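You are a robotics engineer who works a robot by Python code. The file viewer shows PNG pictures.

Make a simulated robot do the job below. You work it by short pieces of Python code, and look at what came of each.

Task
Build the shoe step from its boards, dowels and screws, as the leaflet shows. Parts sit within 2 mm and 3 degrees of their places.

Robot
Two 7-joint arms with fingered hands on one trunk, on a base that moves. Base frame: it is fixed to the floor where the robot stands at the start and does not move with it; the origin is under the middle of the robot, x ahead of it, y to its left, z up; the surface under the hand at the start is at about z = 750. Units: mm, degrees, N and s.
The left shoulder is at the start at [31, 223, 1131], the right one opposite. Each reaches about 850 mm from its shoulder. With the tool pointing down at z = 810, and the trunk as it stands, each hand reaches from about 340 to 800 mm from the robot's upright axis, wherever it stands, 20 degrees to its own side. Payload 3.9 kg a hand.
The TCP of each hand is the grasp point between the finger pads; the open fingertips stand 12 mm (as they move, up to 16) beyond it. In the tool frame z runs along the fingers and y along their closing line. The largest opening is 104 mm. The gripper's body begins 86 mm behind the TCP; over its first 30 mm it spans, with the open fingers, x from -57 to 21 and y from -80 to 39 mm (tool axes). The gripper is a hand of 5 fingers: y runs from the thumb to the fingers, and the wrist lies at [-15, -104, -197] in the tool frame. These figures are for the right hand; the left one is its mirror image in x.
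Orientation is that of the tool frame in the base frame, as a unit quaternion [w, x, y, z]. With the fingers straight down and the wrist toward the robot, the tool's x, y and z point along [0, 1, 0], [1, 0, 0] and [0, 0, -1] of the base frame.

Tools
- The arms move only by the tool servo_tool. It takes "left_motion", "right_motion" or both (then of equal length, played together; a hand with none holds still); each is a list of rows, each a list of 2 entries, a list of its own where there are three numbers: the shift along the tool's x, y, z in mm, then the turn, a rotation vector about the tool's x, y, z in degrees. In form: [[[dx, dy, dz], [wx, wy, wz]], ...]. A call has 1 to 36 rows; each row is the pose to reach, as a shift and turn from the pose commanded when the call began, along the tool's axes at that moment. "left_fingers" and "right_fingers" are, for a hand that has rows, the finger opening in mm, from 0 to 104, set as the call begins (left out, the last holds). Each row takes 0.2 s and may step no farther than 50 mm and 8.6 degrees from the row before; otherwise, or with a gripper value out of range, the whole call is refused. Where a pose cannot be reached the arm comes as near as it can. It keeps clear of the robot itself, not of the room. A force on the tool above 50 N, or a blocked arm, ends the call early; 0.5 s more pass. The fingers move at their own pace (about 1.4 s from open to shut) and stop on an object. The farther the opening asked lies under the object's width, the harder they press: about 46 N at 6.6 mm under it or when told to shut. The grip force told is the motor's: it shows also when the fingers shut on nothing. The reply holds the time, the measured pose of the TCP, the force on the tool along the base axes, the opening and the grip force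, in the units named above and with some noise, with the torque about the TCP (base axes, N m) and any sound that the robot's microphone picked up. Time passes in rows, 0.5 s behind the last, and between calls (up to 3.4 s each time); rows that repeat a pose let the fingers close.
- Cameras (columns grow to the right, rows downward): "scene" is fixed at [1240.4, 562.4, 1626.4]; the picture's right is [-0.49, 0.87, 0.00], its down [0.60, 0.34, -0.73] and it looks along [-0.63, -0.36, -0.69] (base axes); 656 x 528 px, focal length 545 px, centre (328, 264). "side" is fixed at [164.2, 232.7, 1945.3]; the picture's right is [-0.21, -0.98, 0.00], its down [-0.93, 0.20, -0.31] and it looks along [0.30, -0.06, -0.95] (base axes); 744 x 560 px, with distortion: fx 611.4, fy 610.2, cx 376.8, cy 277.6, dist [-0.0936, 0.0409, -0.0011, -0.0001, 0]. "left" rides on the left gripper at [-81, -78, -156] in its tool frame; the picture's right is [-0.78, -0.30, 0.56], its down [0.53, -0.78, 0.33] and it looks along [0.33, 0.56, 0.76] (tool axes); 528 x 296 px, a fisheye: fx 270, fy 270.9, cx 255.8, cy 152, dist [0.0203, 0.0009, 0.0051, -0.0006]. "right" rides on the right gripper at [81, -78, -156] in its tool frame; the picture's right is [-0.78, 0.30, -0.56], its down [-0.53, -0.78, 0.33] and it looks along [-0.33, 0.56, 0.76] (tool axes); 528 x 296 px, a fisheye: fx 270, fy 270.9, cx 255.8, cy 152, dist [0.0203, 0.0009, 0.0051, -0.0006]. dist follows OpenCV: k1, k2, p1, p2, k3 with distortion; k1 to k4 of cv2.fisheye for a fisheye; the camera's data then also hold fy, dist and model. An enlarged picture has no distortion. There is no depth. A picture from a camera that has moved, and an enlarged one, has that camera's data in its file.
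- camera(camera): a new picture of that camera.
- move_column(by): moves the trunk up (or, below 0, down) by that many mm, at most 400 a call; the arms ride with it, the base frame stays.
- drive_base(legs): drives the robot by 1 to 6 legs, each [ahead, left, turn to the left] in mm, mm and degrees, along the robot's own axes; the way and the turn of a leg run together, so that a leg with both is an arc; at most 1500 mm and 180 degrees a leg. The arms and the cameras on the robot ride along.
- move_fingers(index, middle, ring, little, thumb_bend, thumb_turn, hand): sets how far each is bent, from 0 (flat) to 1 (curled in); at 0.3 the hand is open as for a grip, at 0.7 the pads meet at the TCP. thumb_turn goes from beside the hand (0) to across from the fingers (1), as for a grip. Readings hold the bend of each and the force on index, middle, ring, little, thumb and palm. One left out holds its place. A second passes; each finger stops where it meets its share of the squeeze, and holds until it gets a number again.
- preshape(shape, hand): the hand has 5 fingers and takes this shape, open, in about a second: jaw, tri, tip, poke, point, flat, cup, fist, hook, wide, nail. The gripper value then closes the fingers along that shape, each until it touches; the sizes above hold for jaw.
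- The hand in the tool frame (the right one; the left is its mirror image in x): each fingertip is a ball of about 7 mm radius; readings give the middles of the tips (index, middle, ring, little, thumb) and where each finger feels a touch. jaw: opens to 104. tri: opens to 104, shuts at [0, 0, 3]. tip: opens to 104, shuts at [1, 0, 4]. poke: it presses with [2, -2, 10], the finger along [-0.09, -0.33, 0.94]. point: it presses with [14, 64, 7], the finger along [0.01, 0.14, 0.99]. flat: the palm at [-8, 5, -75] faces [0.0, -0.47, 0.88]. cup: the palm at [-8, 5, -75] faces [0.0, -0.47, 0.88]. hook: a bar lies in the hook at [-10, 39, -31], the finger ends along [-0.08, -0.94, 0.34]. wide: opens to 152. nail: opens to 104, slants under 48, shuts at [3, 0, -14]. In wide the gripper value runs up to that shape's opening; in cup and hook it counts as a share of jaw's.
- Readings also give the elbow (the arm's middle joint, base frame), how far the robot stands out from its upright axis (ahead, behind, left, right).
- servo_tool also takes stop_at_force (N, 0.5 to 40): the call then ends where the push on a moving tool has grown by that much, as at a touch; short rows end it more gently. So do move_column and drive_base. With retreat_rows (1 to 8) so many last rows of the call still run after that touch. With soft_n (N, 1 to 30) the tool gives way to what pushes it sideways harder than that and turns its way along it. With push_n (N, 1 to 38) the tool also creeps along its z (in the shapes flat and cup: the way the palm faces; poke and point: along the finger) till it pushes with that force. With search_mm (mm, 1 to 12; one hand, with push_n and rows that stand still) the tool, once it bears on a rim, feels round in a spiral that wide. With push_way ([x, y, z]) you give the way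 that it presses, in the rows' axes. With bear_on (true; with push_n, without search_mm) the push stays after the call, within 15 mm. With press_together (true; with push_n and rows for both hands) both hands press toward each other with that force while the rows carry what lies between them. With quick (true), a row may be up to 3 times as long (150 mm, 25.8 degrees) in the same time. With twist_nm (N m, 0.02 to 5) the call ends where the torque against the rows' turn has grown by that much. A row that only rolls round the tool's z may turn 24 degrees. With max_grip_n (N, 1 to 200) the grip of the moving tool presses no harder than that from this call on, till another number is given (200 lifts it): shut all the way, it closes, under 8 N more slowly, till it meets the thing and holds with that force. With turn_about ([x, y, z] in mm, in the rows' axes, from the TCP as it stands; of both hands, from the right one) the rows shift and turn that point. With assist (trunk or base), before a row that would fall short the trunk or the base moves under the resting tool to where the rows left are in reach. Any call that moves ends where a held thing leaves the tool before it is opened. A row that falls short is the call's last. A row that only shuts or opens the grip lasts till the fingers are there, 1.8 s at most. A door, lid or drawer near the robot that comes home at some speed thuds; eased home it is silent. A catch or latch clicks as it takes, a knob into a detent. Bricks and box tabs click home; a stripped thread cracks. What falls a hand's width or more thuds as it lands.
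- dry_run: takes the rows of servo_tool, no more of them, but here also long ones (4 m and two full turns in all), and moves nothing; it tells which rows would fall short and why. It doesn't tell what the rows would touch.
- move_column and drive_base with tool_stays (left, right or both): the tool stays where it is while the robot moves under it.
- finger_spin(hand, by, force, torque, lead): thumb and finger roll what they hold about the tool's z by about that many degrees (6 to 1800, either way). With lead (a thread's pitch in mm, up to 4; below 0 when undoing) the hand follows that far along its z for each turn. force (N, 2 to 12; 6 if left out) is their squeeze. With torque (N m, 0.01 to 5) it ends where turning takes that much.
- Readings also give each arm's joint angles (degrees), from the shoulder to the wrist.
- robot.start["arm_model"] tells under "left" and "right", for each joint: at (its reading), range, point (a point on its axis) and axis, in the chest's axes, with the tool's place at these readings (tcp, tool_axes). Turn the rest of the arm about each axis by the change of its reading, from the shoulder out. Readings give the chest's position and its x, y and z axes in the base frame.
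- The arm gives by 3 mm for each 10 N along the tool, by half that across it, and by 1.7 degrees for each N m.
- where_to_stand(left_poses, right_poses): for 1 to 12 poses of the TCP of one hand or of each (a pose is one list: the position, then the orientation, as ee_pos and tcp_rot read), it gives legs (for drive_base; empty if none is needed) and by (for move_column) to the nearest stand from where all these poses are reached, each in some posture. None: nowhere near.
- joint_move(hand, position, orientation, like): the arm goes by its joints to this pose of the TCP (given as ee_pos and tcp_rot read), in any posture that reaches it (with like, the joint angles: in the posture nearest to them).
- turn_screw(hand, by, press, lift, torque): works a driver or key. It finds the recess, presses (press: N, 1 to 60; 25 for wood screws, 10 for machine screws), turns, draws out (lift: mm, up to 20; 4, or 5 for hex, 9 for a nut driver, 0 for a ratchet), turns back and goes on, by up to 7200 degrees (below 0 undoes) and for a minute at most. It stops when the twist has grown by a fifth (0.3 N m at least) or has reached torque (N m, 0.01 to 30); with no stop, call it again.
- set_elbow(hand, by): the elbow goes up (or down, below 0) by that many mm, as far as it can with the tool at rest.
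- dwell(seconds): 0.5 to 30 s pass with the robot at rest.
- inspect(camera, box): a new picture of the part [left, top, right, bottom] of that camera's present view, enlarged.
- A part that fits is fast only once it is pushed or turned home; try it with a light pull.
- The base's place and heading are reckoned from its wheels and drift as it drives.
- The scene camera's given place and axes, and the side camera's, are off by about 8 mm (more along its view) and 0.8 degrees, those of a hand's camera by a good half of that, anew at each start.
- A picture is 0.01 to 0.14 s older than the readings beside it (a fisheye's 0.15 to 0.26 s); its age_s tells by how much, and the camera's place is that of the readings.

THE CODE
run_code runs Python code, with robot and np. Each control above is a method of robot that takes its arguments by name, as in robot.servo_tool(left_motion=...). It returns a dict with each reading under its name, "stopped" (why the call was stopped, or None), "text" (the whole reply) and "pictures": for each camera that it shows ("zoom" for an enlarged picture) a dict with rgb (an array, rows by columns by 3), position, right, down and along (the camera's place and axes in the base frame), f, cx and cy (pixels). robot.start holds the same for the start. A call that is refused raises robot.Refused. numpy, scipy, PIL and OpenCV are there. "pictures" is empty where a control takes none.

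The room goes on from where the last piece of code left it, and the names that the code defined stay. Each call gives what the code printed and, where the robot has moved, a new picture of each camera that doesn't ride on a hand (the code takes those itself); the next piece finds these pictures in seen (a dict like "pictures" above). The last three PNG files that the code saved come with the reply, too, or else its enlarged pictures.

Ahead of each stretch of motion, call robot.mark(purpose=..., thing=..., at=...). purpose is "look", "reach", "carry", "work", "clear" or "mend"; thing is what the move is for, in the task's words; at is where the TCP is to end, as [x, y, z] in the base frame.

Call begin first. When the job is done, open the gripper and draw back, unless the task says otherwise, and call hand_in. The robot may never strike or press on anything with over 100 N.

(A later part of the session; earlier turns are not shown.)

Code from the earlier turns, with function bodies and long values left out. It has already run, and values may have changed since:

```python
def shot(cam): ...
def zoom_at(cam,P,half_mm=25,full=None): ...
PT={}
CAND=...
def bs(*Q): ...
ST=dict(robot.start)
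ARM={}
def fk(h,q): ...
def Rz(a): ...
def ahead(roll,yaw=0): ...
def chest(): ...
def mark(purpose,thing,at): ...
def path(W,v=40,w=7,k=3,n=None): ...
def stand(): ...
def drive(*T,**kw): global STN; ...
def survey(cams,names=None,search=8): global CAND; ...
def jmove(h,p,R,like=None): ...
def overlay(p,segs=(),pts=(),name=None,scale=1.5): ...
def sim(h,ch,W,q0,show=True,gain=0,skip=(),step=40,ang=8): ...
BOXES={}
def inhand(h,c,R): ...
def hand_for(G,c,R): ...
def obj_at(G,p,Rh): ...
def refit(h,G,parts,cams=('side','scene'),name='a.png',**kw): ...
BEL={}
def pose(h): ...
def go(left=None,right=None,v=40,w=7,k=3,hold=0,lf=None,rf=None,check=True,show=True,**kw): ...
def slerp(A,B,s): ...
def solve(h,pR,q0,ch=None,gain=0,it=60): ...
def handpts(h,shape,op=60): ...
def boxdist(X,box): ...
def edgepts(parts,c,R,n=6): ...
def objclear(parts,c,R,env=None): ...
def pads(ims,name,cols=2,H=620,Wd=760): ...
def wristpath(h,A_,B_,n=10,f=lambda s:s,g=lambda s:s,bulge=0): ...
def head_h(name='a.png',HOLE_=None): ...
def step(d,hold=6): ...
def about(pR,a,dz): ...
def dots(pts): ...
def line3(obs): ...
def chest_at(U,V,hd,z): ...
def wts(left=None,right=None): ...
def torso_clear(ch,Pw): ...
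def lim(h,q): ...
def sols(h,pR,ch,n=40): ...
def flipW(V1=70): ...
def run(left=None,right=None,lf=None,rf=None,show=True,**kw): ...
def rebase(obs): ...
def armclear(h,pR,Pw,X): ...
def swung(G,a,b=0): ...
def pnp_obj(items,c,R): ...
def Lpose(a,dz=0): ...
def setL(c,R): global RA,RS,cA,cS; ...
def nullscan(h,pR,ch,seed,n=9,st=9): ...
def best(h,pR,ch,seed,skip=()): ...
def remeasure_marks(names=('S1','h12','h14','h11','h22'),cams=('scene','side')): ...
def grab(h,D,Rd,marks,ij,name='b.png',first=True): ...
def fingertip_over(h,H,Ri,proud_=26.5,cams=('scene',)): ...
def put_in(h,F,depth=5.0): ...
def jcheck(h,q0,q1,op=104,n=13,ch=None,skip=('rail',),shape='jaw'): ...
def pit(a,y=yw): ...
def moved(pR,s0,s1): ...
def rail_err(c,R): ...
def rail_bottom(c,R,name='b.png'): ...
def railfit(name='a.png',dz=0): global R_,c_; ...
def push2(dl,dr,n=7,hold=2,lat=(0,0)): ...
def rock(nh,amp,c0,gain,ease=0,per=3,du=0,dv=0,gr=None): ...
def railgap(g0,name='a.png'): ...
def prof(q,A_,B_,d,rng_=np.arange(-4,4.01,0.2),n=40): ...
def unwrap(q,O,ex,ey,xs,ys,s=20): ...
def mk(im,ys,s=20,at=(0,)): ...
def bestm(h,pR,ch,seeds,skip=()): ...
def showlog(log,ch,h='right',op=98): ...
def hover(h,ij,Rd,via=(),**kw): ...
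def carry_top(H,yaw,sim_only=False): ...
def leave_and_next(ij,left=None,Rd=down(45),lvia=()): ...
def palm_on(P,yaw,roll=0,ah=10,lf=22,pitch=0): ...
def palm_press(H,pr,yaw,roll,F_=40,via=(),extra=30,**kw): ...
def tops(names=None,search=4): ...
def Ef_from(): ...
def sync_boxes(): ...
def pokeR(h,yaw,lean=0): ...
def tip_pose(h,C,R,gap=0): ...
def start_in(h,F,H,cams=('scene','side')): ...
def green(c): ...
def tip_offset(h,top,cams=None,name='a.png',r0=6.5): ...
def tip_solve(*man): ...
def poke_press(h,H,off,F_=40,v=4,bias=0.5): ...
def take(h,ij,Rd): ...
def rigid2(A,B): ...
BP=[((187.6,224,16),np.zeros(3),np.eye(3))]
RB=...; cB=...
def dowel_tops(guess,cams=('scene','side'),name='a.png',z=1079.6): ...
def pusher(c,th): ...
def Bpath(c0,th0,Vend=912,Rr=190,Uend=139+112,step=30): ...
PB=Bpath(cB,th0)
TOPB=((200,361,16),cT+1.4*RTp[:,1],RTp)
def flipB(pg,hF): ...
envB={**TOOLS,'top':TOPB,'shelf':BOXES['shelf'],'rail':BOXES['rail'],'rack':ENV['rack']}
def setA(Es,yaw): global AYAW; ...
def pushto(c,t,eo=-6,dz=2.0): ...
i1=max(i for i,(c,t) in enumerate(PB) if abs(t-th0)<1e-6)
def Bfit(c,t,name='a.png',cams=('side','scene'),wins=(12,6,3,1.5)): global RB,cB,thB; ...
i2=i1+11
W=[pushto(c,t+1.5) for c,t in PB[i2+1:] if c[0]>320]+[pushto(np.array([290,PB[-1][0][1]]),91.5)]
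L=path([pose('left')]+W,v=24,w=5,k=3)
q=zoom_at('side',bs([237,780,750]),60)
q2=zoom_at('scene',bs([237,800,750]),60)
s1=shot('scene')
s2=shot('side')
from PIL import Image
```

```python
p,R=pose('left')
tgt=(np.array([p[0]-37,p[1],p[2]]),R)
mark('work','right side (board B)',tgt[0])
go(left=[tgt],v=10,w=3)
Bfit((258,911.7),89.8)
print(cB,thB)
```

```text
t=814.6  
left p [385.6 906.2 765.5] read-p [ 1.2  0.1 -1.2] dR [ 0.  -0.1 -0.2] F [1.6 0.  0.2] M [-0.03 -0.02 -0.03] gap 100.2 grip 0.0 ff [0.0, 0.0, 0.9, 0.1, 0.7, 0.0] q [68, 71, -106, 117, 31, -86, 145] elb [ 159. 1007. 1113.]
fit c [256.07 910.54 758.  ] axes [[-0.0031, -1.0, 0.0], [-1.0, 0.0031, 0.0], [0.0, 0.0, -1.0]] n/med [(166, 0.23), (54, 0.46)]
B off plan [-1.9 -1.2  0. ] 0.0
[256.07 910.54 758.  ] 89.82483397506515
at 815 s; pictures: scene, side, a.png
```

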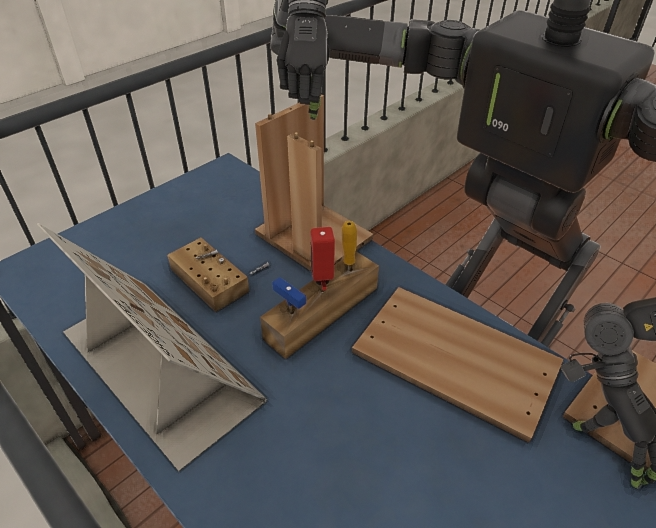

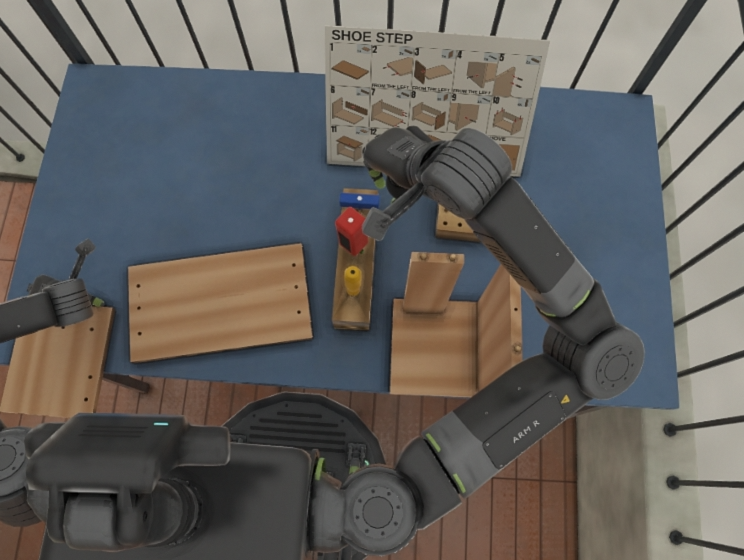

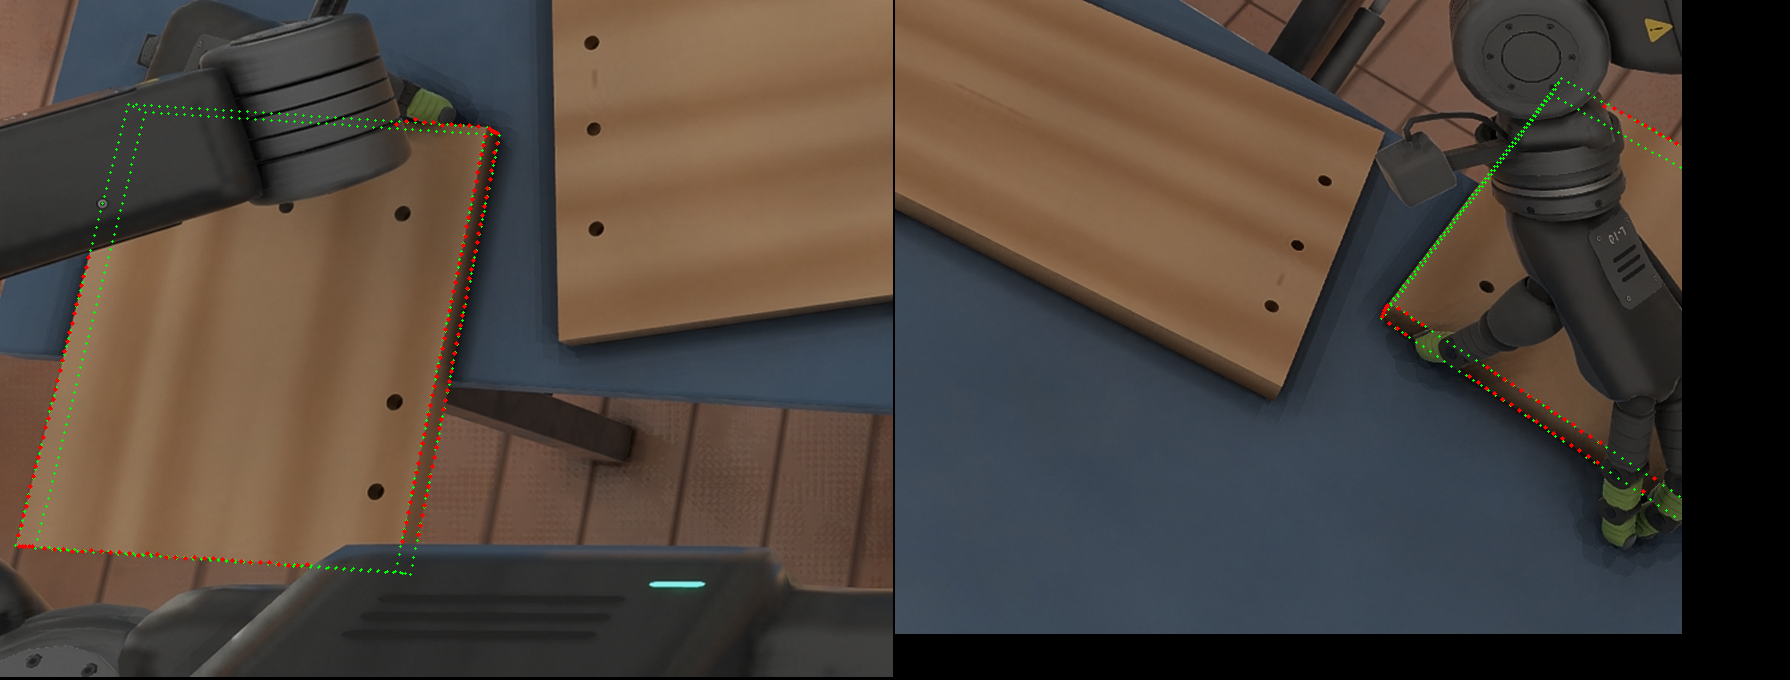

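```python
s0=(*stand()[0],stand()[1]); Q=(-145,460,-4)
print(chest()[0], chest_at(*Q,1165)[0])
chQ=chest_at(*Q,chest()[0][2])
p,R=pose('left')
lift=(p+[12,0,150],R)
qL=np.array(ST['left_joint angles'])
q1,e=solve('left',lift,qL); print('lift',q1.round(0),e)
print('after drive',moved(lift,s0,Q)[0].round(0), 'right',moved(pose('right'),s0,Q)[0].round(0))
Rg=ahead(180,-12); pg=np.array([216,cB[1]+9,755.])
qg,e=solve('left',(pg,Rg),np.array([-25,18,38,103,71,-53,124.]),chQ); print('grip',qg.round(0),e)
BOXES['B']=((187.6,224,16),cB.copy(),RB.copy())
for pre in [pg+Rz(-12)@[-110,0,0], pg+Rz(-12)@[-110,0,100],pg+Rz(-12)@[-60,0,120]]:
    q2,e=solve('left',(pre,Rg),qg,chQ); print('pre',pre.round(0),q2.round(0),e)
    jcheck('left',q1,q2,ch=chQ,op=100,skip=())
```

```text
[   7.44  482.84 1170.6 ] [-161.96  461.19 1165.  ]
lift [  86.   79.  -96.  128.   47. -101.  130.] 2.836480162621665e-13
after drive [258. 856. 916.] right [ 270.  220. 1189.]
grip [-27.  16.  40. 102.  72. -51. 123.] 3.159737937756942e-13
pre [108. 942. 755.] [-41.  11.  49. 103.  89. -53. 107.] 2.7666911445063205e-13
[256. 857. 916.] minz 912 minV 801 elb [  -3.  992. 1157.] (186, 'hand', 'B') 221
[275. 798. 902.] minz 890 minV 744 elb [  23.  980. 1136.] (169, 'hand', 'B') 220
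[285. 736. 889.] minz 867 minV 685 elb [  42.  966. 1107.] (154, 'hand', 'B') 219
[288. 676. 880.] minz 847 minV 630 elb [  51.  951. 1071.] (149, 'hand', 'table') 218
[287. 625. 878.] minz 834 minV 586 elb [  48.  935. 1031.] (134, 'hand', 'table') 218
[287. 589. 881.] minz 828 minV 558 elb [ 33. 917. 990.] (121, 'hand', 'table') 218
[291. 573. 885.] minz 823 minV 551 elb [  6. 899. 952.] (108, 'hand', 'table') 214
[298. 581. 883.] minz 815 minV 567 elb [-32. 880. 919.] (90, 'hand', 'table') 207
[302. 615. 871.] minz 798 minV 608 elb [-80. 861. 896.] (66, 'hand', 'table') 198
[294. 674. 847.] minz 773 minV 659 elb [-135.  841.  883.] (34, 'hand', 'table') 188
[265. 753. 812.] minz 741 minV 727 elb [-194.  820.  884.] (-10, 'hand', 'B') 163
[204. 845. 776.] minz 706 minV 811 elb [-253.  798.  898.] (-26, 'hand', 'B') 137
[108. 942. 755.] minz 687 minV 904 elb [-310.  774.  926.] (75, 'hand', 'B') 116
pre [108. 942. 855.] [-46.  13.  58. 119.  88. -60. 123.] 1.5318745384674338e-13
[256. 857. 916.] minz 912 minV 801 elb [  -3.  992. 1157.] (186, 'hand', 'B') 221
[272. 794. 905.] minz 893 minV 740 elb [  22.  980. 1136.] (172, 'hand', 'B') 214
[278. 729. 895.] minz 873 minV 678 elb [  40.  967. 1106.] (161, 'hand', 'B') 208
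[277. 668. 891.] minz 858 minV 623 elb [  47.  953. 1070.] (159, 'hand', 'table') 204
[272. 618. 895.] minz 850 minV 579 elb [  42.  937. 1029.] (149, 'hand', 'table') 202
[270. 585. 903.] minz 849 minV 554 elb [ 25. 921. 989.] (142, 'hand', 'table') 202
[271. 574. 913.] minz 851 minV 551 elb [ -5. 905. 952.] (135, 'hand', 'table') 202
[276. 586. 918.] minz 850 minV 572 elb [-46. 888. 921.] (125, 'hand', 'table') 200
[278. 624. 914.] minz 841 minV 617 elb [-96. 870. 900.] (109, 'hand', 'table') 199
[270. 684. 899.] minz 826 minV 668 elb [-154.  851.  892.] (90, 'hand', 'table') 197
[242. 762. 877.] minz 806 minV 735 elb [-214.  832.  897.] (50, 'hand', 'B') 173
[189. 852. 858.] minz 788 minV 816 elb [-275.  810.  917.] (41, 'hand', 'B') 148
[108. 942. 855.] minz 787 minV 904 elb [-330.  787.  951.] (99, 'hand', 'B') 135
pre [157. 932. 875.] [-40.  18.  55. 122.  79. -61. 135.] 2.2150448746874155e-13
[256. 857. 916.] minz 912 minV 801 elb [  -3.  992. 1157.] (186, 'hand', 'B') 221
[274. 797. 909.] minz 897 minV 743 elb [  21.  981. 1138.] (175, 'hand', 'B') 213
[284. 736. 902.] minz 881 minV 684 elb [  38.  969. 1110.] (167, 'hand', 'B') 207
[286. 679. 901.] minz 868 minV 632 elb [  45.  956. 1077.] (168, 'hand', 'table') 204
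[285. 632. 905.] minz 862 minV 590 elb [  43.  942. 1039.] (161, 'hand', 'table') 202
[285. 601. 915.] minz 862 minV 565 elb [  29.  928. 1001.] (156, 'hand', 'table') 202
[288. 589. 925.] minz 864 minV 561 elb [  4. 913. 965.] (150, 'hand', 'table') 204
[293. 600. 931.] minz 865 minV 580 elb [-32. 898. 934.] (143, 'hand', 'table') 204
[296. 633. 930.] minz 859 minV 621 elb [-77. 882. 911.] (130, 'hand', 'table') 205
[291. 688. 918.] minz 847 minV 676 elb [-129.  866.  898.] (112, 'hand', 'table') 208
[269. 761. 900.] minz 831 minV 736 elb [-185.  849.  897.] (77, 'hand', 'B') 192
[226. 845. 882.] minz 813 minV 811 elb [-243.  830.  909.] (60, 'hand', 'B') 170
[157. 932. 875.] minz 807 minV 893 elb [-299.  810.  934.] (78, 'hand', 'B') 150
at 815 s; pictures: none, as the robot has not moved
```

```python
lift=(p+[12,0,110],R)
q1,e=solve('left',lift,qL); print(q1.round(0))
l2=moved(lift,s0,Q)
pre=pg+Rz(-12)@[-110,0,0]
Rm=slerp(l2[1],Rg,0.55)
W=[l2,(np.array([170,900,885.]),slerp(l2[1],Rg,0.45)),(np.array([100,940,830.]),slerp(l2[1],Rg,0.85)),(pre,Rg),(pg,Rg)]
for gain in (0,0.05):
    qq,log=sim('left',chQ,W,q1,gain=gain)
    showlog(log,chQ,'left',64)
```

```text
[ 81.  77. -99. 126.  43. -96. 134.]
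  [170. 900. 885.] [  80  116 -103  134   56  -52  151] err 0.0 elbow [-208.  993. 1191.] clear (124, 'hand', 'B')
  [100. 940. 830.] [  51  116 -119  119   78   21  157] err 0.1 elbow [-187.  990. 1245.] clear (95, 'hand', 'B')
  [108. 942. 755.] [  56   93 -141  103   89   49  166] err 0.0 elbow [ -99. 1009. 1160.] clear (75, 'hand', 'B')
  [216. 920. 755.] [  63   88 -133  102  101   35  160] err 0.0 elbow [ -68. 1006. 1143.] clear (-31, 'hand', 'B')
[245. 863. 877.] [ 80  82 -98 128  45 -92 137] elb [ -23.  998. 1153.] dq 5 (144, 'hand', 'B') 225 [93] 0.0
[233. 869. 878.] [ 80  88 -97 130  46 -86 141] elb [ -53. 1005. 1159.] dq 5 (141, 'hand', 'B') 227 [90] 0.0
[220. 875. 880.] [ 80  93 -97 131  48 -80 144] elb [ -85. 1009. 1166.] dq 6 (138, 'hand', 'B') 231 [86] 0.0
[208. 881. 881.] [ 80  99 -98 132  50 -73 147] elb [-117. 1009. 1173.] dq 6 (134, 'hand', 'B') 237 [83] 0.0
[195. 888. 882.] [ 79 105 -99 133  52 -66 149] elb [-149. 1007. 1180.] dq 6 (130, 'hand', 'B') 245 [80] 0.0
[183. 894. 884.] [  80  110 -101  134   54  -59  150] elb [-179. 1001. 1186.] dq 7 (126, 'hand', 'B') 254 [77] 0.0
[170. 900. 885.] [  80  116 -103  134   56  -52  151] elb [-208.  993. 1191.] dq 7 (124, 'hand', 'B') 263 [75] 0.0
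[158. 907. 876.] [  80  119 -108  132   57  -43  152] elb [-230.  985. 1193.] dq 8 (112, 'hand', 'B') 275 [63] 0.0
[147. 913. 867.] [  81  123 -113  130   59  -35  153] elb [-248.  977. 1194.] dq 8 (104, 'hand', 'B') 287 [54] 0.0
[135. 920. 858.] [  81  125 -117  128   63  -26  152] elb [-261.  971. 1195.] dq 8 (98, 'hand', 'B') 298 [47] 0.0
[123. 927. 848.] [  79  126 -121  125   69  -16  148] elb [-266.  967. 1199.] dq 9 (95, 'hand', 'B') 306 [42] 0.0
[112. 933. 839.] [  63  121 -120  122   83    4  143] elb [-227.  980. 1234.] dq 19 (96, 'hand', 'B') 312 [39] 0.1
[100. 940. 830.] [  51  116 -119  119   78   21  157] elb [-187.  990. 1245.] dq 17 (99, 'hand', 'B') 317 [40] 0.0
[103. 941. 805.] [  53  109 -127  114   81   29  159] elb [-166. 1000. 1218.] dq 7 (86, 'hand', 'B') 317 [29] 0.0
[106. 942. 780.] [  55  102 -134  109   84   38  162] elb [-137. 1007. 1190.] dq 9 (78, 'hand', 'B') 315 [26] 0.0
[108. 942. 755.] [  56   93 -141  103   89   49  166] elb [ -99. 1009. 1160.] dq 11 (75, 'hand', 'B') 313 [34] 0.0
[144. 935. 755.] [  58   92 -138  104   92   44  164] elb [ -93. 1009. 1156.] dq 5 (39, 'hand', 'B') 308 [20] 0.0
[180. 927. 755.] [  61   90 -135  103   96   39  162] elb [ -82. 1008. 1150.] dq 4 (4, 'hand', 'B') 305 [20] 0.0
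[216. 920. 755.] [  63   88 -133  102  101   35  160] elb [ -68. 1006. 1143.] dq 4 (-31, 'hand', 'B') 305 [16] 0.0
  [170. 900. 885.] [ 67 115 -94 134  55 -47 155] err 0.0 elbow [-195.  994. 1218.] clear (124, 'hand', 'B')
  [100. 940. 830.] [  65  120 -127  119   65   13  166] err 0.0 elbow [-225.  982. 1228.] clear (95, 'hand', 'B')
  [108. 942. 755.] [  59   93 -144  103   88   49  166] err 0.0 elbow [-101. 1009. 1160.] clear (75, 'hand', 'B')
  [216. 920. 755.] [  66   88 -136  102  101   35  160] err 0.0 elbow [ -67. 1006. 1144.] clear (-31, 'hand', 'B')
[245. 863. 877.] [ 69  82 -86 128  44 -93 136] elb [ -26.  998. 1144.] dq 5 (144, 'hand', 'B') 225 [93] 0.0
[233. 869. 878.] [ 68  88 -85 130  46 -86 141] elb [ -54. 1005. 1156.] dq 6 (141, 'hand', 'B') 227 [90] 0.0
[220. 875. 880.] [ 68  93 -86 131  48 -79 145] elb [ -84. 1008. 1169.] dq 7 (138, 'hand', 'B') 231 [86] 0.0
[208. 881. 881.] [ 67  99 -87 132  50 -72 148] elb [-113. 1009. 1183.] dq 7 (134, 'hand', 'B') 237 [83] 0.0
[195. 888. 882.] [ 67 104 -89 133  52 -64 151] elb [-142. 1007. 1196.] dq 8 (130, 'hand', 'B') 245 [80] 0.0
[183. 894. 884.] [ 67 110 -91 134  53 -56 154] elb [-169. 1001. 1208.] dq 8 (126, 'hand', 'B') 254 [77] 0.0
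[170. 900. 885.] [ 67 115 -94 134  55 -47 155] elb [-195.  994. 1218.] dq 8 (124, 'hand', 'B') 263 [75] 0.0
[158. 907. 876.] [  68  118 -100  132   55  -38  158] elb [-212.  988. 1222.] dq 9 (112, 'hand', 'B') 275 [63] 0.0
[147. 913. 867.] [  69  120 -106  130   55  -29  160] elb [-227.  982. 1224.] dq 9 (104, 'hand', 'B') 287 [54] 0.0
[135. 920. 858.] [  69  122 -112  128   57  -19  161] elb [-237.  978. 1224.] dq 9 (98, 'hand', 'B') 298 [47] 0.0
[123. 927. 848.] [  69  123 -117  125   59  -10  162] elb [-242.  976. 1224.] dq 9 (95, 'hand', 'B') 306 [42] 0.0
[112. 933. 839.] [  67  122 -122  122   63    1  163] elb [-237.  977. 1227.] dq 10 (96, 'hand', 'B') 312 [39] 0.0
[100. 940. 830.] [  65  120 -127  119   65   13  166] elb [-225.  982. 1228.] dq 11 (99, 'hand', 'B') 317 [40] 0.0
[103. 941. 805.] [  72  116 -137  114   69   19  165] elb [-214.  990. 1201.] dq 10 (86, 'hand', 'B') 317 [29] 0.0
[106. 942. 780.] [  70  106 -144  109   79   32  163] elb [-166. 1004. 1184.] dq 13 (78, 'hand', 'B') 315 [26] 0.0
[108. 942. 755.] [  59   93 -144  103   88   49  166] elb [-101. 1009. 1160.] dq 16 (75, 'hand', 'B') 313 [34] 0.0
[144. 935. 755.] [  62   92 -141  104   92   44  164] elb [ -94. 1009. 1156.] dq 5 (39, 'hand', 'B') 308 [20] 0.0
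[180. 927. 755.] [  64   90 -138  103   96   39  162] elb [ -83. 1008. 1150.] dq 4 (4, 'hand', 'B') 305 [20] 0.0
[216. 920. 755.] [  66   88 -136  102  101   35  160] elb [ -67. 1006. 1144.] dq 4 (-31, 'hand', 'B') 305 [16] 0.0
at 815 s; pictures: none, as the robot has not moved
```

```python
Es_=np.array([333.03,72.99]); cF=np.r_[Es_+Rz(AYAW)[:2,:2]@[0,64],1077.45]; RF=Rz(AYAW)
GB=(Rg.T@(cB-pg),Rg.T@RB); print('GB',GB[0].round(1))
hF=hand_for(GB,cF+[0,0,14],RF); print(hF[0].round(0))
for q in nullscan('left',(pg,Rg),chQ,qg):
    print(q.round(0).astype(int),'lim',lim('left',q),(chQ[0]+fk('left',q)[2]@chQ[1].T)[3].round(0))
print(ARM['left']['rng'].T)
```

```text
GB [ 0.5 -3.  41.1]
[ 322.  177. 1094.]
[-22  11  44 102  68 -58 120] lim 33 [-223.  765.  872.]
[-16   5  51 102  63 -67 116] lim 27 [-193.  731.  855.]
[ -8   0  59 102  58 -75 110] lim 22 [-156.  700.  844.]
[  1  -5  68 102  51 -84 104] lim 18 [-111.  673.  840.]
[ 10  -7  77 102  44 -91  98] lim 15 [-65. 655. 844.]
[ 18  -9  86 102  37 -97  90] lim 14 [-20. 645. 854.]
[  27   -9   95  102   29 -102   82] lim 12 [ 23. 643. 870.]
[  35   -7  104  102   20 -106   74] lim 9 [ 64. 648. 891.]
[  43   -5  112  102   11 -108   65] lim 6 [100. 659. 916.]
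[  50   -1  119  102    2 -109   56] lim 5 [129. 676. 942.]
[-28  18  38 102  73 -49 124] lim 37 [-244.  802.  895.]
[-34  25  32 102  77 -40 127] lim 32 [-257.  839.  922.]
[-39  32  27 102  82 -30 130] lim 27 [-260.  875.  951.]
[-43  40  22 102  86 -21 132] lim 23 [-255.  908.  982.]
[-47  47  17 102  93 -13 133] lim 19 [-242.  936. 1011.]
[-49  53  14 102 101  -7 129] lim 17 [-229.  954. 1032.]
[-50  55  13 102 110  -4 122] lim 16 [-222.  961. 1041.]
[-50  56  12 102 119  -3 114] lim 15 [-219.  964. 1045.]
[-51  57  12 102 128  -3 105] lim 15 [-217.  966. 1048.]
[[ -66.  -23. -147.    2. -164. -115. -172.]
 [ 170.  147.  147.  144.  164.  115.  172.]]
at 815 s; pictures: none, as the robot has not moved
```

```python
def jdev(h,q0,q1,ch,op=100,shape='jaw'):
    T=[];zz=[]
    for s in np.linspace(0,1,21):
        t,R_,P,A=fk(h,q0+(q1-q0)*s); p_=ch[0]+ch[1]@t; T.append(p_); zz.append((p_+handpts(h,shape,op)@(ch[1]@R_).T)[:,2].min())
    T=np.array(T); d=T[-1]-T[0]; u=np.clip((T-T[0])@d/(d@d),0,1); return int(np.linalg.norm(T-T[0]-u[:,None]*d,axis=1).max()),int(min(zz)),int(T[:,2].min())
lift=(p+[12,0,130],R); q1,e=solve('left',lift,qL)
for pre1 in [np.array([110,935,870.]),np.array([150,880,900.]),np.array([120,850,880.])]:
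    print('pre1',pre1)
    q2,e=solve('left',(pre1,Rg),qg,chQ)
    for q in nullscan('left',(pre1,Rg),chQ,q2):
        if lim('left',q)<8: continue
        print(q.round(0).astype(int),lim('left',q),jdev('left',q1,q,chQ))
```

```text
pre1 [110. 935. 870.]
[-34   6  66 122  80 -75 125] 22 (285, 801, 870)
[-26   3  71 122  77 -84 123] 22 (284, 801, 870)
[-18   1  76 122  72 -93 121] 22 (285, 801, 870)
[ -10   -1   81  122   67 -101  117] 13 (289, 801, 870)
[-42  10  61 122  84 -66 126] 22 (286, 800, 870)
[-49  15  58 122  88 -57 127] 16 (289, 795, 864)
[-57  19  54 122  93 -48 127] 9 (292, 788, 856)
pre1 [150. 880. 900.]
[-30   5  60 134  70 -77 138] 10 (307, 831, 896)
[-22   1  64 134  68 -85 134] 10 (311, 831, 896)
[-14  -3  69 134  64 -94 130] 10 (316, 831, 896)
[  -5   -6   75  134   60 -103  126] 10 (322, 831, 896)
[-38  10  56 134  72 -67 141] 10 (304, 831, 891)
[-45  15  53 134  74 -58 144] 10 (300, 831, 880)
[-52  20  51 134  76 -49 147] 10 (296, 826, 868)
pre1 [120. 850. 880.]
at 815 s; pictures: none, as the robot has not moved
```

```python
l2=moved(lift,s0,Q)
res=[]
for s in (0.25,0.4,0.55,0.7):
    for pm in [np.array([200,880,900.]),np.array([170,900,890.]),np.array([230,800,900.])]:
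        Rm=slerp(l2[1],Rg,s)
        # walk back from the wanted posture
        qa,e=solve('left',(np.array([110,935,860.]),Rg),qg,chQ)
        qb,log=sim('left',chQ,[(np.array([110,935,860.]),Rg),(pm,Rm)],qa,show=False)
        for q in nullscan('left',(pm,Rm),chQ,qb):
            if lim('left',q)<8: continue
            res.append((jdev('left',q1,q,chQ),s,pm.tolist(),q.round(0).astype(int).tolist(),lim('left',q)))
res.sort(key=lambda r:r[0][0])
for r in res[:25]: print(r)
```

```text
((62, 845, 871), 0.25, [200.0, 880.0, 900.0], [-49, 73, 43, 135, 49, -88, 135], 9)
((66, 851, 877), 0.25, [200.0, 880.0, 900.0], [-40, 69, 37, 135, 47, -91, 132], 9)
((76, 858, 885), 0.25, [200.0, 880.0, 900.0], [-31, 63, 32, 135, 45, -97, 127], 9)
((91, 867, 896), 0.25, [200.0, 880.0, 900.0], [-23, 56, 29, 135, 41, -102, 121], 9)
((100, 833, 870), 0.4, [200.0, 880.0, 900.0], [-49, 63, 46, 134, 53, -81, 139], 10)
((108, 842, 880), 0.4, [200.0, 880.0, 900.0], [-40, 58, 42, 134, 51, -87, 135], 10)
((121, 852, 893), 0.4, [200.0, 880.0, 900.0], [-30, 51, 38, 134, 48, -94, 129], 10)
((128, 821, 865), 0.4, [170.0, 900.0, 890.0], [-53, 54, 51, 135, 53, -80, 131], 9)
((135, 832, 876), 0.4, [170.0, 900.0, 890.0], [-44, 49, 48, 135, 51, -86, 126], 9)
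((135, 816, 863), 0.55, [200.0, 880.0, 900.0], [-56, 57, 51, 133, 59, -68, 147], 9)
((137, 858, 896), 0.4, [200.0, 880.0, 900.0], [-22, 44, 37, 134, 44, -101, 122], 10)
((142, 827, 874), 0.55, [200.0, 880.0, 900.0], [-47, 53, 48, 133, 57, -75, 143], 11)
((145, 843, 886), 0.4, [170.0, 900.0, 890.0], [-34, 43, 46, 135, 48, -93, 120], 9)
((152, 838, 886), 0.55, [200.0, 880.0, 900.0], [-38, 47, 45, 133, 55, -82, 138], 11)
((158, 848, 890), 0.4, [170.0, 900.0, 890.0], [-26, 37, 45, 135, 44, -101, 113], 9)
((165, 846, 896), 0.55, [200.0, 880.0, 900.0], [-28, 40, 44, 133, 52, -90, 131], 11)
((166, 817, 870), 0.55, [170.0, 900.0, 890.0], [-51, 45, 52, 133, 59, -73, 134], 11)
((172, 828, 883), 0.55, [170.0, 900.0, 890.0], [-42, 40, 51, 133, 57, -81, 129], 11)
((177, 815, 866), 0.7, [200.0, 880.0, 900.0], [-53, 48, 50, 132, 62, -61, 151], 11)
((181, 847, 896), 0.55, [200.0, 880.0, 900.0], [-20, 33, 44, 133, 48, -99, 125], 11)
((182, 835, 890), 0.55, [170.0, 900.0, 890.0], [-32, 34, 50, 133, 54, -90, 123], 11)
((186, 828, 878), 0.7, [200.0, 880.0, 900.0], [-44, 43, 48, 132, 61, -69, 146], 11)
((193, 837, 890), 0.55, [170.0, 900.0, 890.0], [-24, 28, 51, 133, 50, -98, 117], 11)
((197, 837, 891), 0.7, [200.0, 880.0, 900.0], [-35, 36, 47, 132, 59, -78, 140], 11)
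((198, 805, 861), 0.7, [170.0, 900.0, 890.0], [-58, 42, 53, 131, 66, -59, 142], 8)
at 815 s; pictures: none, as the robot has not moved
```

```python
mid=(np.array([200,880,900.]),slerp(l2[1],Rg,0.4)); qm,e=solve('left',mid,np.array([-28,49,38,134,47,-95,128.]),chQ); print(qm.round(0),jdev('left',q1,qm,chQ))
pre=pg+Rz(-12)@[-105,0,0]
Wa=[mid,(np.array([125,925,850.]),slerp(l2[1],Rg,0.8)),(pre+[-5,0,25],Rg),(pre+[10,-2,0],Rg),(pg,Rg)]
qq,log=sim('left',chQ,Wa,qm,gain=0,show=False); showlog(log,chQ,'left',64)
bx=BOXES.pop('B')
qq2,log=sim('left',chQ,[(pg,Rg)]+flipB(pg,hF),qq,gain=0,show=False)
for l in log:
    c_,R_=obj_at(GB,l[0],l[1]); print(l[0].round(0),l[2].round(0).astype(int),'elb',l[3][3].round(0),l[5],torso_clear(chQ,l[3]),objclear(BP,c_,R_,envB),round(l[6],1))
BOXES['B']=bx
```

```text
[-28.  50.  38. 134.  48. -95. 127.] (124, 854, 896)
[188. 888. 892.] [-31  42  43 134  49 -92 126] elb [-207.  919.  965.] dq 7 (126, 'hand', 'B') 252 [80] 0.0
[175. 895. 883.] [-33  36  48 133  52 -89 124] elb [-231.  893.  950.] dq 6 (114, 'hand', 'B') 233 [69] 0.0
[162. 902. 875.] [-34  29  51 131  55 -85 123] elb [-251.  865.  937.] dq 6 (104, 'hand', 'B') 204 [59] 0.0
[150. 910. 867.] [-35  24  54 129  59 -82 121] elb [-267.  839.  928.] dq 5 (96, 'hand', 'B') 177 [51] 0.0
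[138. 918. 858.] [-36  19  57 127  63 -79 119] elb [-278.  814.  921.] dq 5 (92, 'hand', 'B') 152 [45] 0.0
[125. 925. 850.] [-36  14  59 124  68 -77 118] elb [-286.  791.  916.] dq 4 (92, 'hand', 'B') 129 [41] 0.0
[119. 930. 827.] [-34  10  59 119  71 -74 115] elb [-286.  767.  906.] dq 4 (80, 'hand', 'B') 105 [23] 0.0
[114. 936. 803.] [-33   6  60 114  75 -71 112] elb [-282.  747.  898.] dq 5 (74, 'hand', 'B') 85 [17] 0.0
[108. 941. 780.] [-31   3  60 108  79 -69 110] elb [-276.  730.  890.] dq 5 (75, 'hand', 'B') 68 [23] 0.0
[123. 939. 755.] [-28   4  58 104  77 -67 107] elb [-261.  730.  882.] dq 4 (60, 'hand', 'B') 68 [25] 0.0
[154. 933. 755.] [-25   5  55 104  73 -66 111] elb [-244.  734.  874.] dq 3 (29, 'hand', 'B') 74 [20] 0.0
[185. 926. 755.] [-22   6  52 103  69 -65 114] elb [-225.  738.  867.] dq 4 (-1, 'hand', 'B') 79 [20] 0.0
[216. 920. 755.] [-18   7  49 102  65 -64 117] elb [-204.  742.  861.] dq 3 (-31, 'hand', 'B') 85 [16] 0.0
[216. 920. 780.] [-19   8  50 107  64 -66 121] elb [-208.  747.  863.] (62, 'hand', 'table') 89 (25, 'table') 0.0
[220. 916. 796.] [-19   7  49 111  61 -64 120] elb [-211.  742.  863.] (62, 'hand', 'table') 84 (28, 'table') 0.0
[224. 912. 812.] [-20   6  48 114  57 -62 119] elb [-214.  737.  863.] (64, 'hand', 'table') 79 (32, 'table') 0.0
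[227. 908. 829.] [-20   5  47 118  53 -60 117] elb [-216.  733.  863.] (69, 'hand', 'table') 75 (36, 'table') 0.0
[231. 905. 845.] [-20   4  46 121  49 -58 116] elb [-217.  729.  862.] (75, 'hand', 'table') 71 (41, 'table') 0.0
[235. 897. 860.] [-21   3  45 123  46 -54 112] elb [-220.  723.  863.] (81, 'hand', 'table') 65 (43, 'table') 0.0
[239. 890. 875.] [-21   3  43 126  44 -50 108] elb [-222.  719.  863.] (89, 'hand', 'table') 60 (46, 'table') 0.0
[244. 882. 890.] [-22   2  42 127  41 -46 103] elb [-225.  716.  864.] (98, 'hand', 'table') 57 (50, 'table') 0.0
[248. 875. 905.] [-22   2  40 129  39 -42  99] elb [-227.  715.  864.] (109, 'hand', 'table') 56 (57, 'table') 0.0
[252. 867. 920.] [-22   3  39 130  37 -38  95] elb [-229.  717.  865.] (121, 'hand', 'table') 58 (65, 'table') 0.0
[256. 860. 935.] [-23   3  37 131  35 -34  91] elb [-231.  721.  867.] (134, 'hand', 'table') 62 (75, 'table') 0.0
[262. 843. 949.] [-24   4  34 131  34 -28  86] elb [-234.  726.  868.] (145, 'hand', 'table') 66 (84, 'table') 0.0
[267. 826. 963.] [-24   6  31 131  33 -22  82] elb [-235.  734.  870.] (157, 'hand', 'table') 75 (97, 'table') 0.0
[273. 810. 978.] [-24   8  28 131  31 -17  78] elb [-234.  746.  872.] (171, 'hand', 'table') 87 (110, 'table') 0.0
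[279. 793. 992.] [-24  11  25 131  30 -12  75] elb [-230.  761.  874.] (186, 'hand', 'table') 102 (125, 'top') 0.0
[ 284.  777. 1006.] [-24  14  23 131  28  -8  72] elb [-223.  778.  877.] (191, 'wrist', 'table') 119 (138, 'top') 0.0
[ 290.  760. 1020.] [-22  18  20 130  26  -5  69] elb [-214.  795.  879.] (194, 'wrist', 'table') 137 (154, 'top') 0.0
[ 295.  737. 1032.] [-21  21  17 129  24   0  67] elb [-202.  809.  881.] (192, 'wrist', 'table') 152 (166, 'top') 0.0
[ 300.  713. 1043.] [-18  24  13 128  22   5  65] elb [-186.  823.  883.] (191, 'wrist', 'table') 156 (180, 'top') 0.0
[ 305.  690. 1055.] [-15  27   9 126  20   8  63] elb [-166.  837.  886.] (189, 'wrist', 'table') 160 (198, 'top') 0.0
[ 310.  667. 1067.] [-11  30   5 125  18  11  61] elb [-144.  850.  890.] (186, 'wrist', 'table') 166 (211, 'drv') 0.0
[ 315.  643. 1078.] [ -7  33   1 123  15  13  60] elb [-119.  863.  896.] (187, 'wrist', 'table') 173 (190, 'drv') 0.0
[ 320.  620. 1090.] [ -1  37  -4 122  13  16  59] elb [-91. 875. 904.] (191, 'wrist', 'table') 182 (172, 'drv') 0.0
[ 322.  586. 1097.] [  5  37 -11 119  11  18  58] elb [-63. 872. 905.] (190, 'wrist', 'table') 180 (146, 'drv') 0.0
[ 324.  552. 1104.] [ 12  37 -17 117   8  21  57] elb [-33. 867. 909.] (190, 'fore', 'table') 182 (126, 'drv') 0.0
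[ 326.  518. 1111.] [ 19  36 -24 113   6  23  57] elb [ -2. 860. 915.] (188, 'fore', 'table') 183 (119, 'drv') 0.0
[ 328.  484. 1118.] [ 26  35 -30 110   3  25  57] elb [ 30. 849. 923.] (186, 'fore', 'table') 186 (118, 'rail') 0.0
[ 330.  450. 1125.] [ 33  32 -36 105   0  28  58] elb [ 62. 836. 934.] (182, 'elbow', 'table') 191 (88, 'rail') 0.0
[ 329.  414. 1125.] [ 35  28 -39 104  -2  26  57] elb [ 75. 811. 930.] (170, 'elbow', 'table') 179 (60, 'rail') 0.0
[ 327.  379. 1125.] [ 38  23 -42 101  -3  25  56] elb [ 88. 785. 927.] (159, 'elbow', 'table') 166 (44, 'rail') 0.0
[ 326.  343. 1125.] [ 39  18 -44  98  -4  24  55] elb [ 99. 757. 926.] (152, 'elbow', 'table') 155 (44, 'rail') 0.0
[ 325.  308. 1125.] [ 41  14 -46  94  -5  24  53] elb [109. 729. 927.] (138, 'wrist', 'sdrv') 144 (44, 'rail') 0.0
[ 323.  272. 1125.] [ 43   8 -48  90  -6  24  52] elb [116. 699. 930.] (117, 'wrist', 'sdrv') 131 (48, 'rail') 0.0
[ 322.  237. 1124.] [ 45   3 -49  84  -6  25  51] elb [122. 668. 935.] (93, 'hand', 'rail') 120 (44, 'shelf') 0.0
[ 322.  207. 1109.] [ 44  -2 -50  78  -7  28  48] elb [118. 640. 934.] (68, 'hand', 'rail') 106 (29, 'shelf') 0.0
[ 322.  177. 1094.] [ 44  -7 -50  71  -8  31  46] elb [113. 611. 937.] (49, 'hand', 'rail') 95 (14, 'shelf') 0.0
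at 815 s; pictures: none, as the robot has not moved
```

```python
mark('clear','right side (board B)',lift[0])
go(left=[(p+[8,0,25],R),lift],v=35)
mark('reach','right side (board B)',moved(lift,s0,Q)[0])
drive(Q)
survey(['left','right'],[n for n in PT if n.startswith('T_') or n in('S1','key','h11','h12','h14','h22')],14)
```

```text
t=816.8  
left p [397.6 906.2 895.5] read-p [ 0.9 -0.9 -3.1] dR [ 0.  -0.1 -0. ] F [-0.1 -0.7  0.4] M [ 0.02  0.03 -0.02] gap 99.4 grip 0.1 ff [0.0, 0.0, 0.0, 0.0, 0.0, 0.0] q [81, 78, -96, 127, 44, -98, 132] elb [ 137. 1023. 1151.]
t=818.6  
legs [[-167.4, -28.6, -4.0]] stand (array([-142.13,  460.53]), np.float64(-4.266391405196322))
at 819 s; pictures: scene, side, a.png
```

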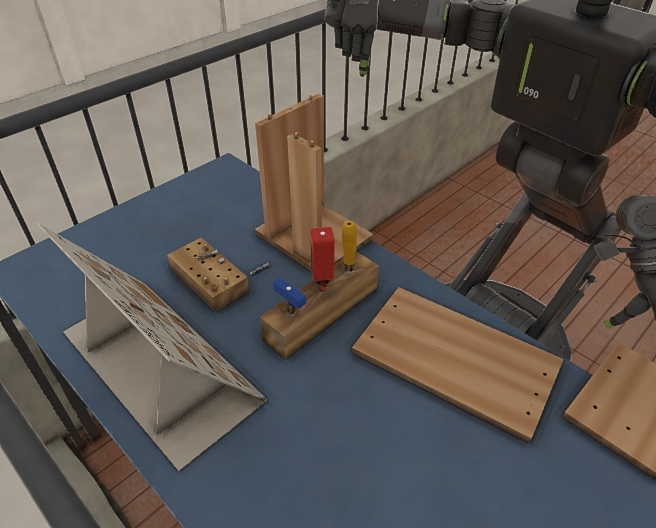

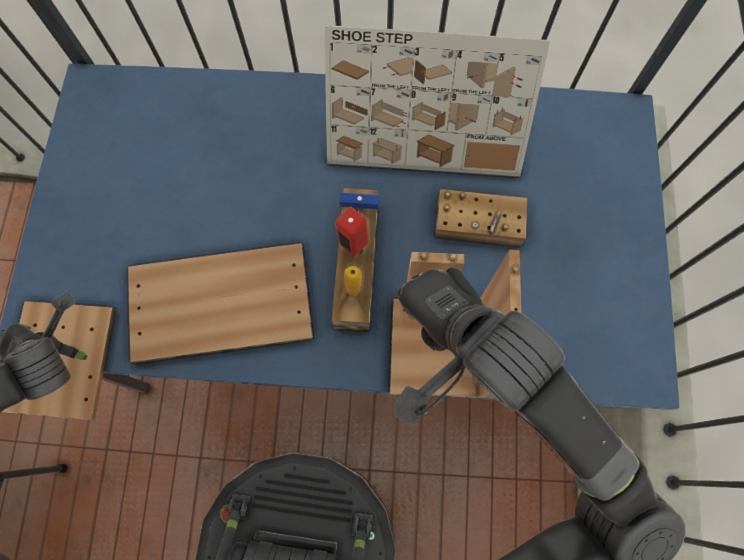

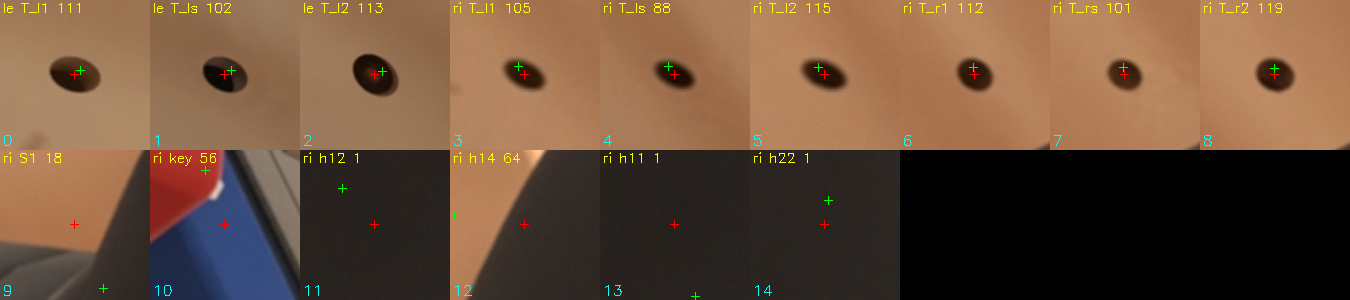

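```python
rebase(CAND[:9])
Bfit(cB,thB)
ch=chest(); qL=np.array(ST['left_joint angles']); pl=pose('left'); print(pl[0].round(0))
pg=np.array([216,cB[1]+8.5,755.]); pre=pg+Rz(-12)@[-105,0,0]
mid=(np.array([200,880,900.]),slerp(pl[1],Rg,0.4)); qm,e=solve('left',mid,np.array([-28,49,38,134,47,-95,128.]),ch); print(qm.round(0),e,jdev('left',qL,qm,ch))
# how far the open finger tips reach in U and z at the grip
T=pg+handpts('left','jaw',64)@Rg.T; print('maxU',T[:,0].max(),'z',T[:,2].min(),T[:,2].max())
for t in ([-6,38,4],[11,38,5],[28,39,1],[43,38,-15],[0,-39,3]): print((pg+Rg@t).round(0))
```

```text
base [0.05 0.71 0.02 1.59] res [1.24 1.62 2.15 0.84 0.76 0.69 0.48 0.53 0.28] stand (array([-142.34,  461.05]), np.float64(-4.248998189211273))
fit c [256.07 910.56 758.  ] axes [[-0.0019, -1.0, 0.0], [-1.0, 0.0019, 0.0], [0.0, 0.0, -1.0]] n/med [(179, 0.22), (86, 0.24)]
B off plan [0. 0. 0.] 0.1
[264. 855. 892.]
[-29.  48.  39. 135.  47. -95. 127.] 3.0913008553097715e-13 (128, 853, 891)
maxU 221.16006054784177 z 698.6666666666666 801.0
[221. 924. 717.]
[219. 907. 717.]
[211. 891. 716.]
[192. 880. 717.]
[219. 918. 794.]
at 819 s; pictures: a.png
```

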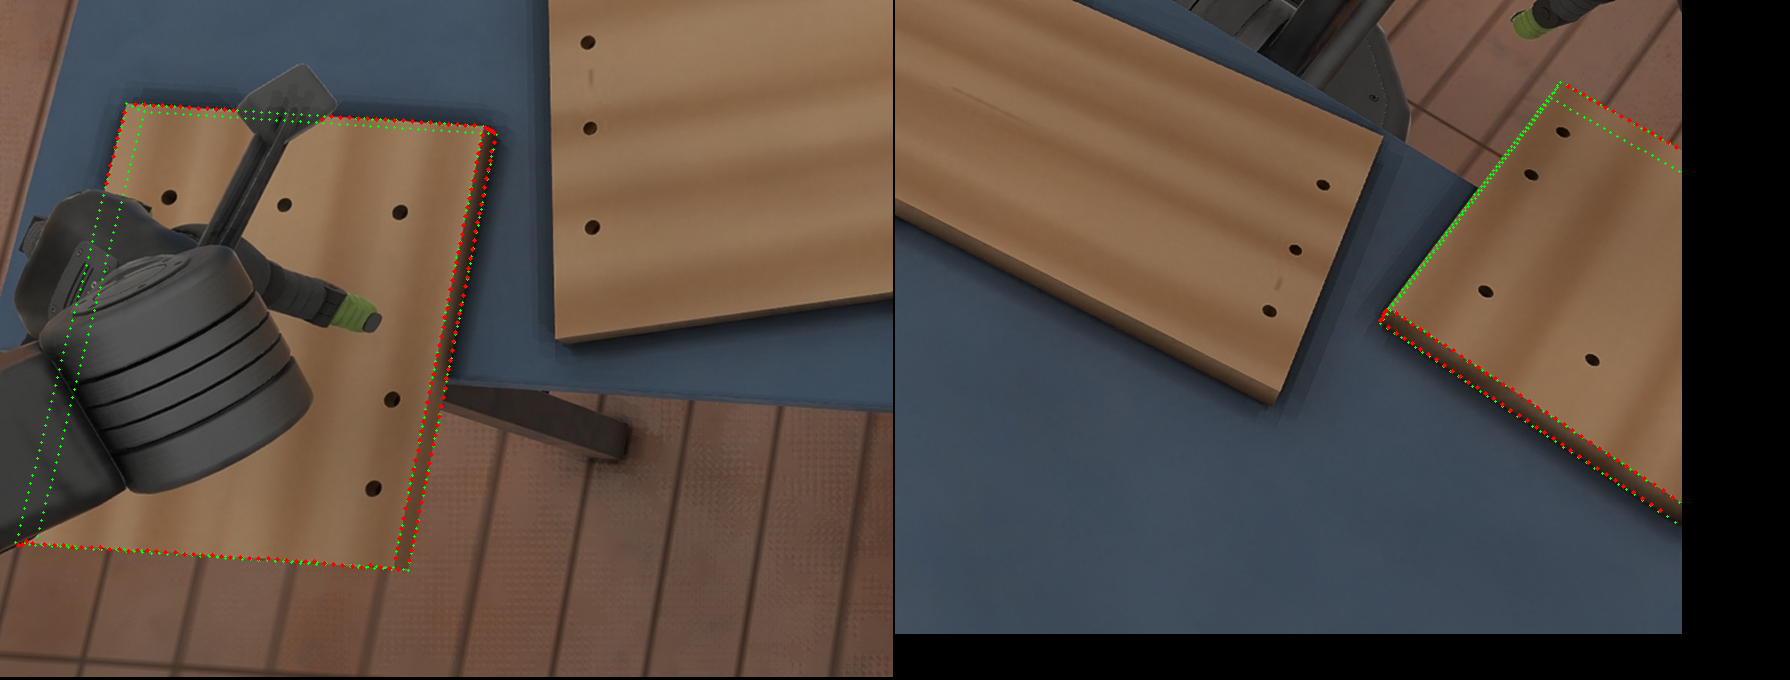

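```python
pg=np.array([215,cB[1]+8.5,755.]); pre=pg+Rz(-12)@[-105,0,0]
mark('reach','right side (board B)',pg)
R0=pl[1]
jmove('left',*mid,like=qm)
Wa=[(np.array([125,925,850.]),slerp(R0,Rg,0.8)),(pre+[-8,2,28],Rg),(pre+[0,0,0],Rg)]
go(left=Wa,lf=64)
pl_=shot('left'); Image.fromarray(pl_['rgb']).resize((1056,592)).save('b.png')
```

```text
t=823.0  
left p [199.5 881.3 899.4] read-p [0. 0. 0.] dR [0. 0. 0.] F [-1.1 -0.5  0.7] M [ 0.   -0.01 -0.01] gap 99.4 grip 0.0 ff [0.1, 0.0, 0.1, 0.1, 0.0, 0.0] q [-27, 46, 39, 135, 46, -97, 125] elb [-177.  934.  972.]
t=826.0  
left p [112.3 940.9 755. ] read-p [ 1.1 -4.   0.3] dR [-0.2  0.1 -0.1] F [-0.   0.1  0. ] M [ 0.02  0.01 -0.01] gap 63.9 grip 0.1 ff [0.1, 0.0, 0.0, 0.0, 0.0, 0.0] q [-28, 1, 60, 104, 78, -70, 105] elb [-261.  716.  884.]
at 826 s; pictures: scene, side, b.png
```

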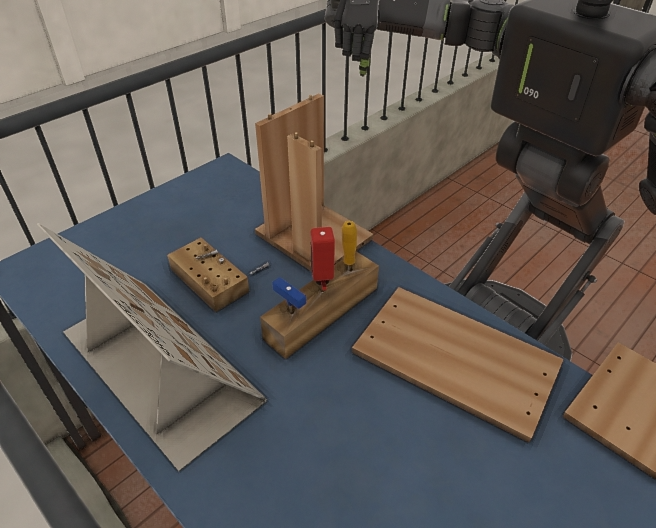

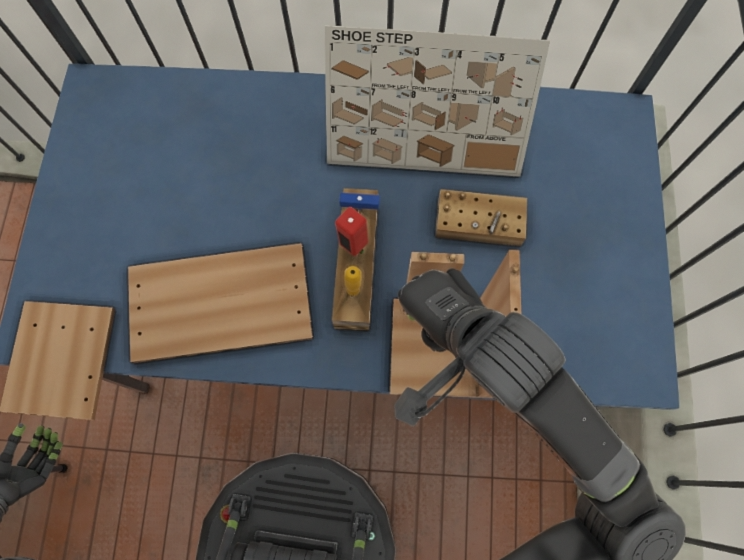

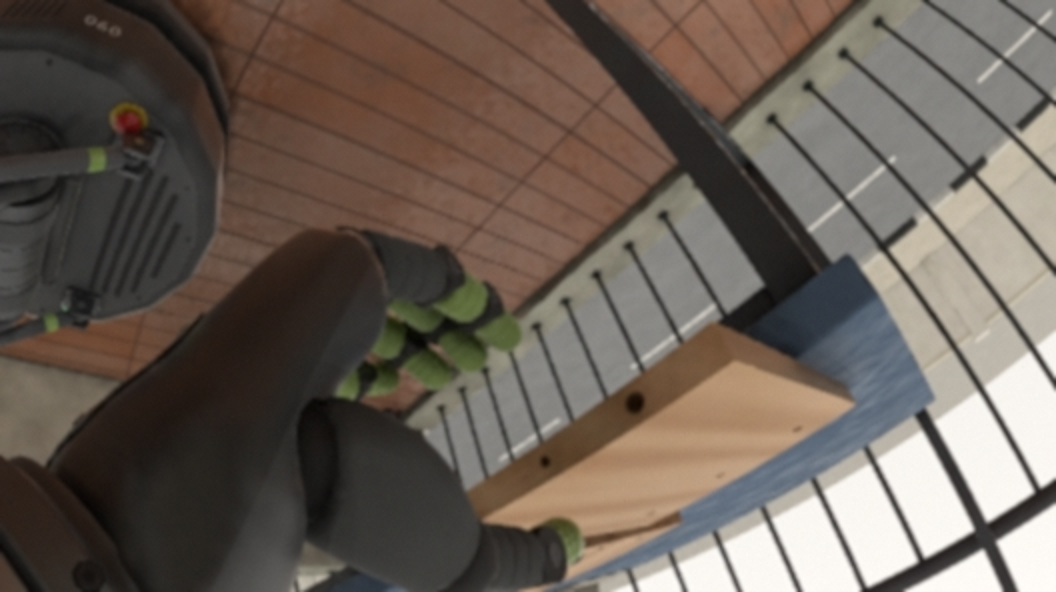

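```python
BEL.clear()
go(left=[(pg,Rg)],v=25)
go(left=[(pg,Rg)],hold=1,lf=0,k=1)
GB=inhand('left',cB,RB)
c_,R_,GB=refit('left',GB,BP)
```

```text
t=827.8  
left p [215.  919.1 755. ] read-p [-0.7  0.6  0.9] dR [-0.   0.   0.4] F [ 0.2 -0.7  0.2] M [-0.01  0.02 -0.02] gap 63.9 grip 0.0 ff [0.0, 0.1, 0.0, 0.0, 0.0, 0.0] q [-25, 11, 44, 103, 70, -56, 120] elb [-226.  768.  878.]
t=830.7  {'left_mean force': [-0.04, 0.12, -0.08], 'right_mean force': [-0.08, -0.05, -0.03]}
left p [215.  919.1 755. ] read-p [-1.8  2.9  1.9] dR [ 0.6 -0.1  0.4] F [ 0.1  0.4 -0.1] M [ 0.36 -0.12  0.12] gap 2.8 grip 45.9 ff [25.2, 11.9, 5.1, 5.1, 46.1, 0.0] q [-25, 11, 44, 103, 69, -56, 120] elb [-228.  769.  877.]
fit c [255.93 910.4  758.82] axes [[-0.0052, -1.0, 0.0036], [-1.0, 0.0052, -0.001], [0.001, -0.0036, -1.0]] n/med [(217, 0.13), (87, 0.18)]
in hand [-0.  -3.8 41.8] moved [ 0.2 -0.8 -0.1] turned [ 0.1   0.19 -0.19]
at 831 s; pictures: scene, side, a.png
```

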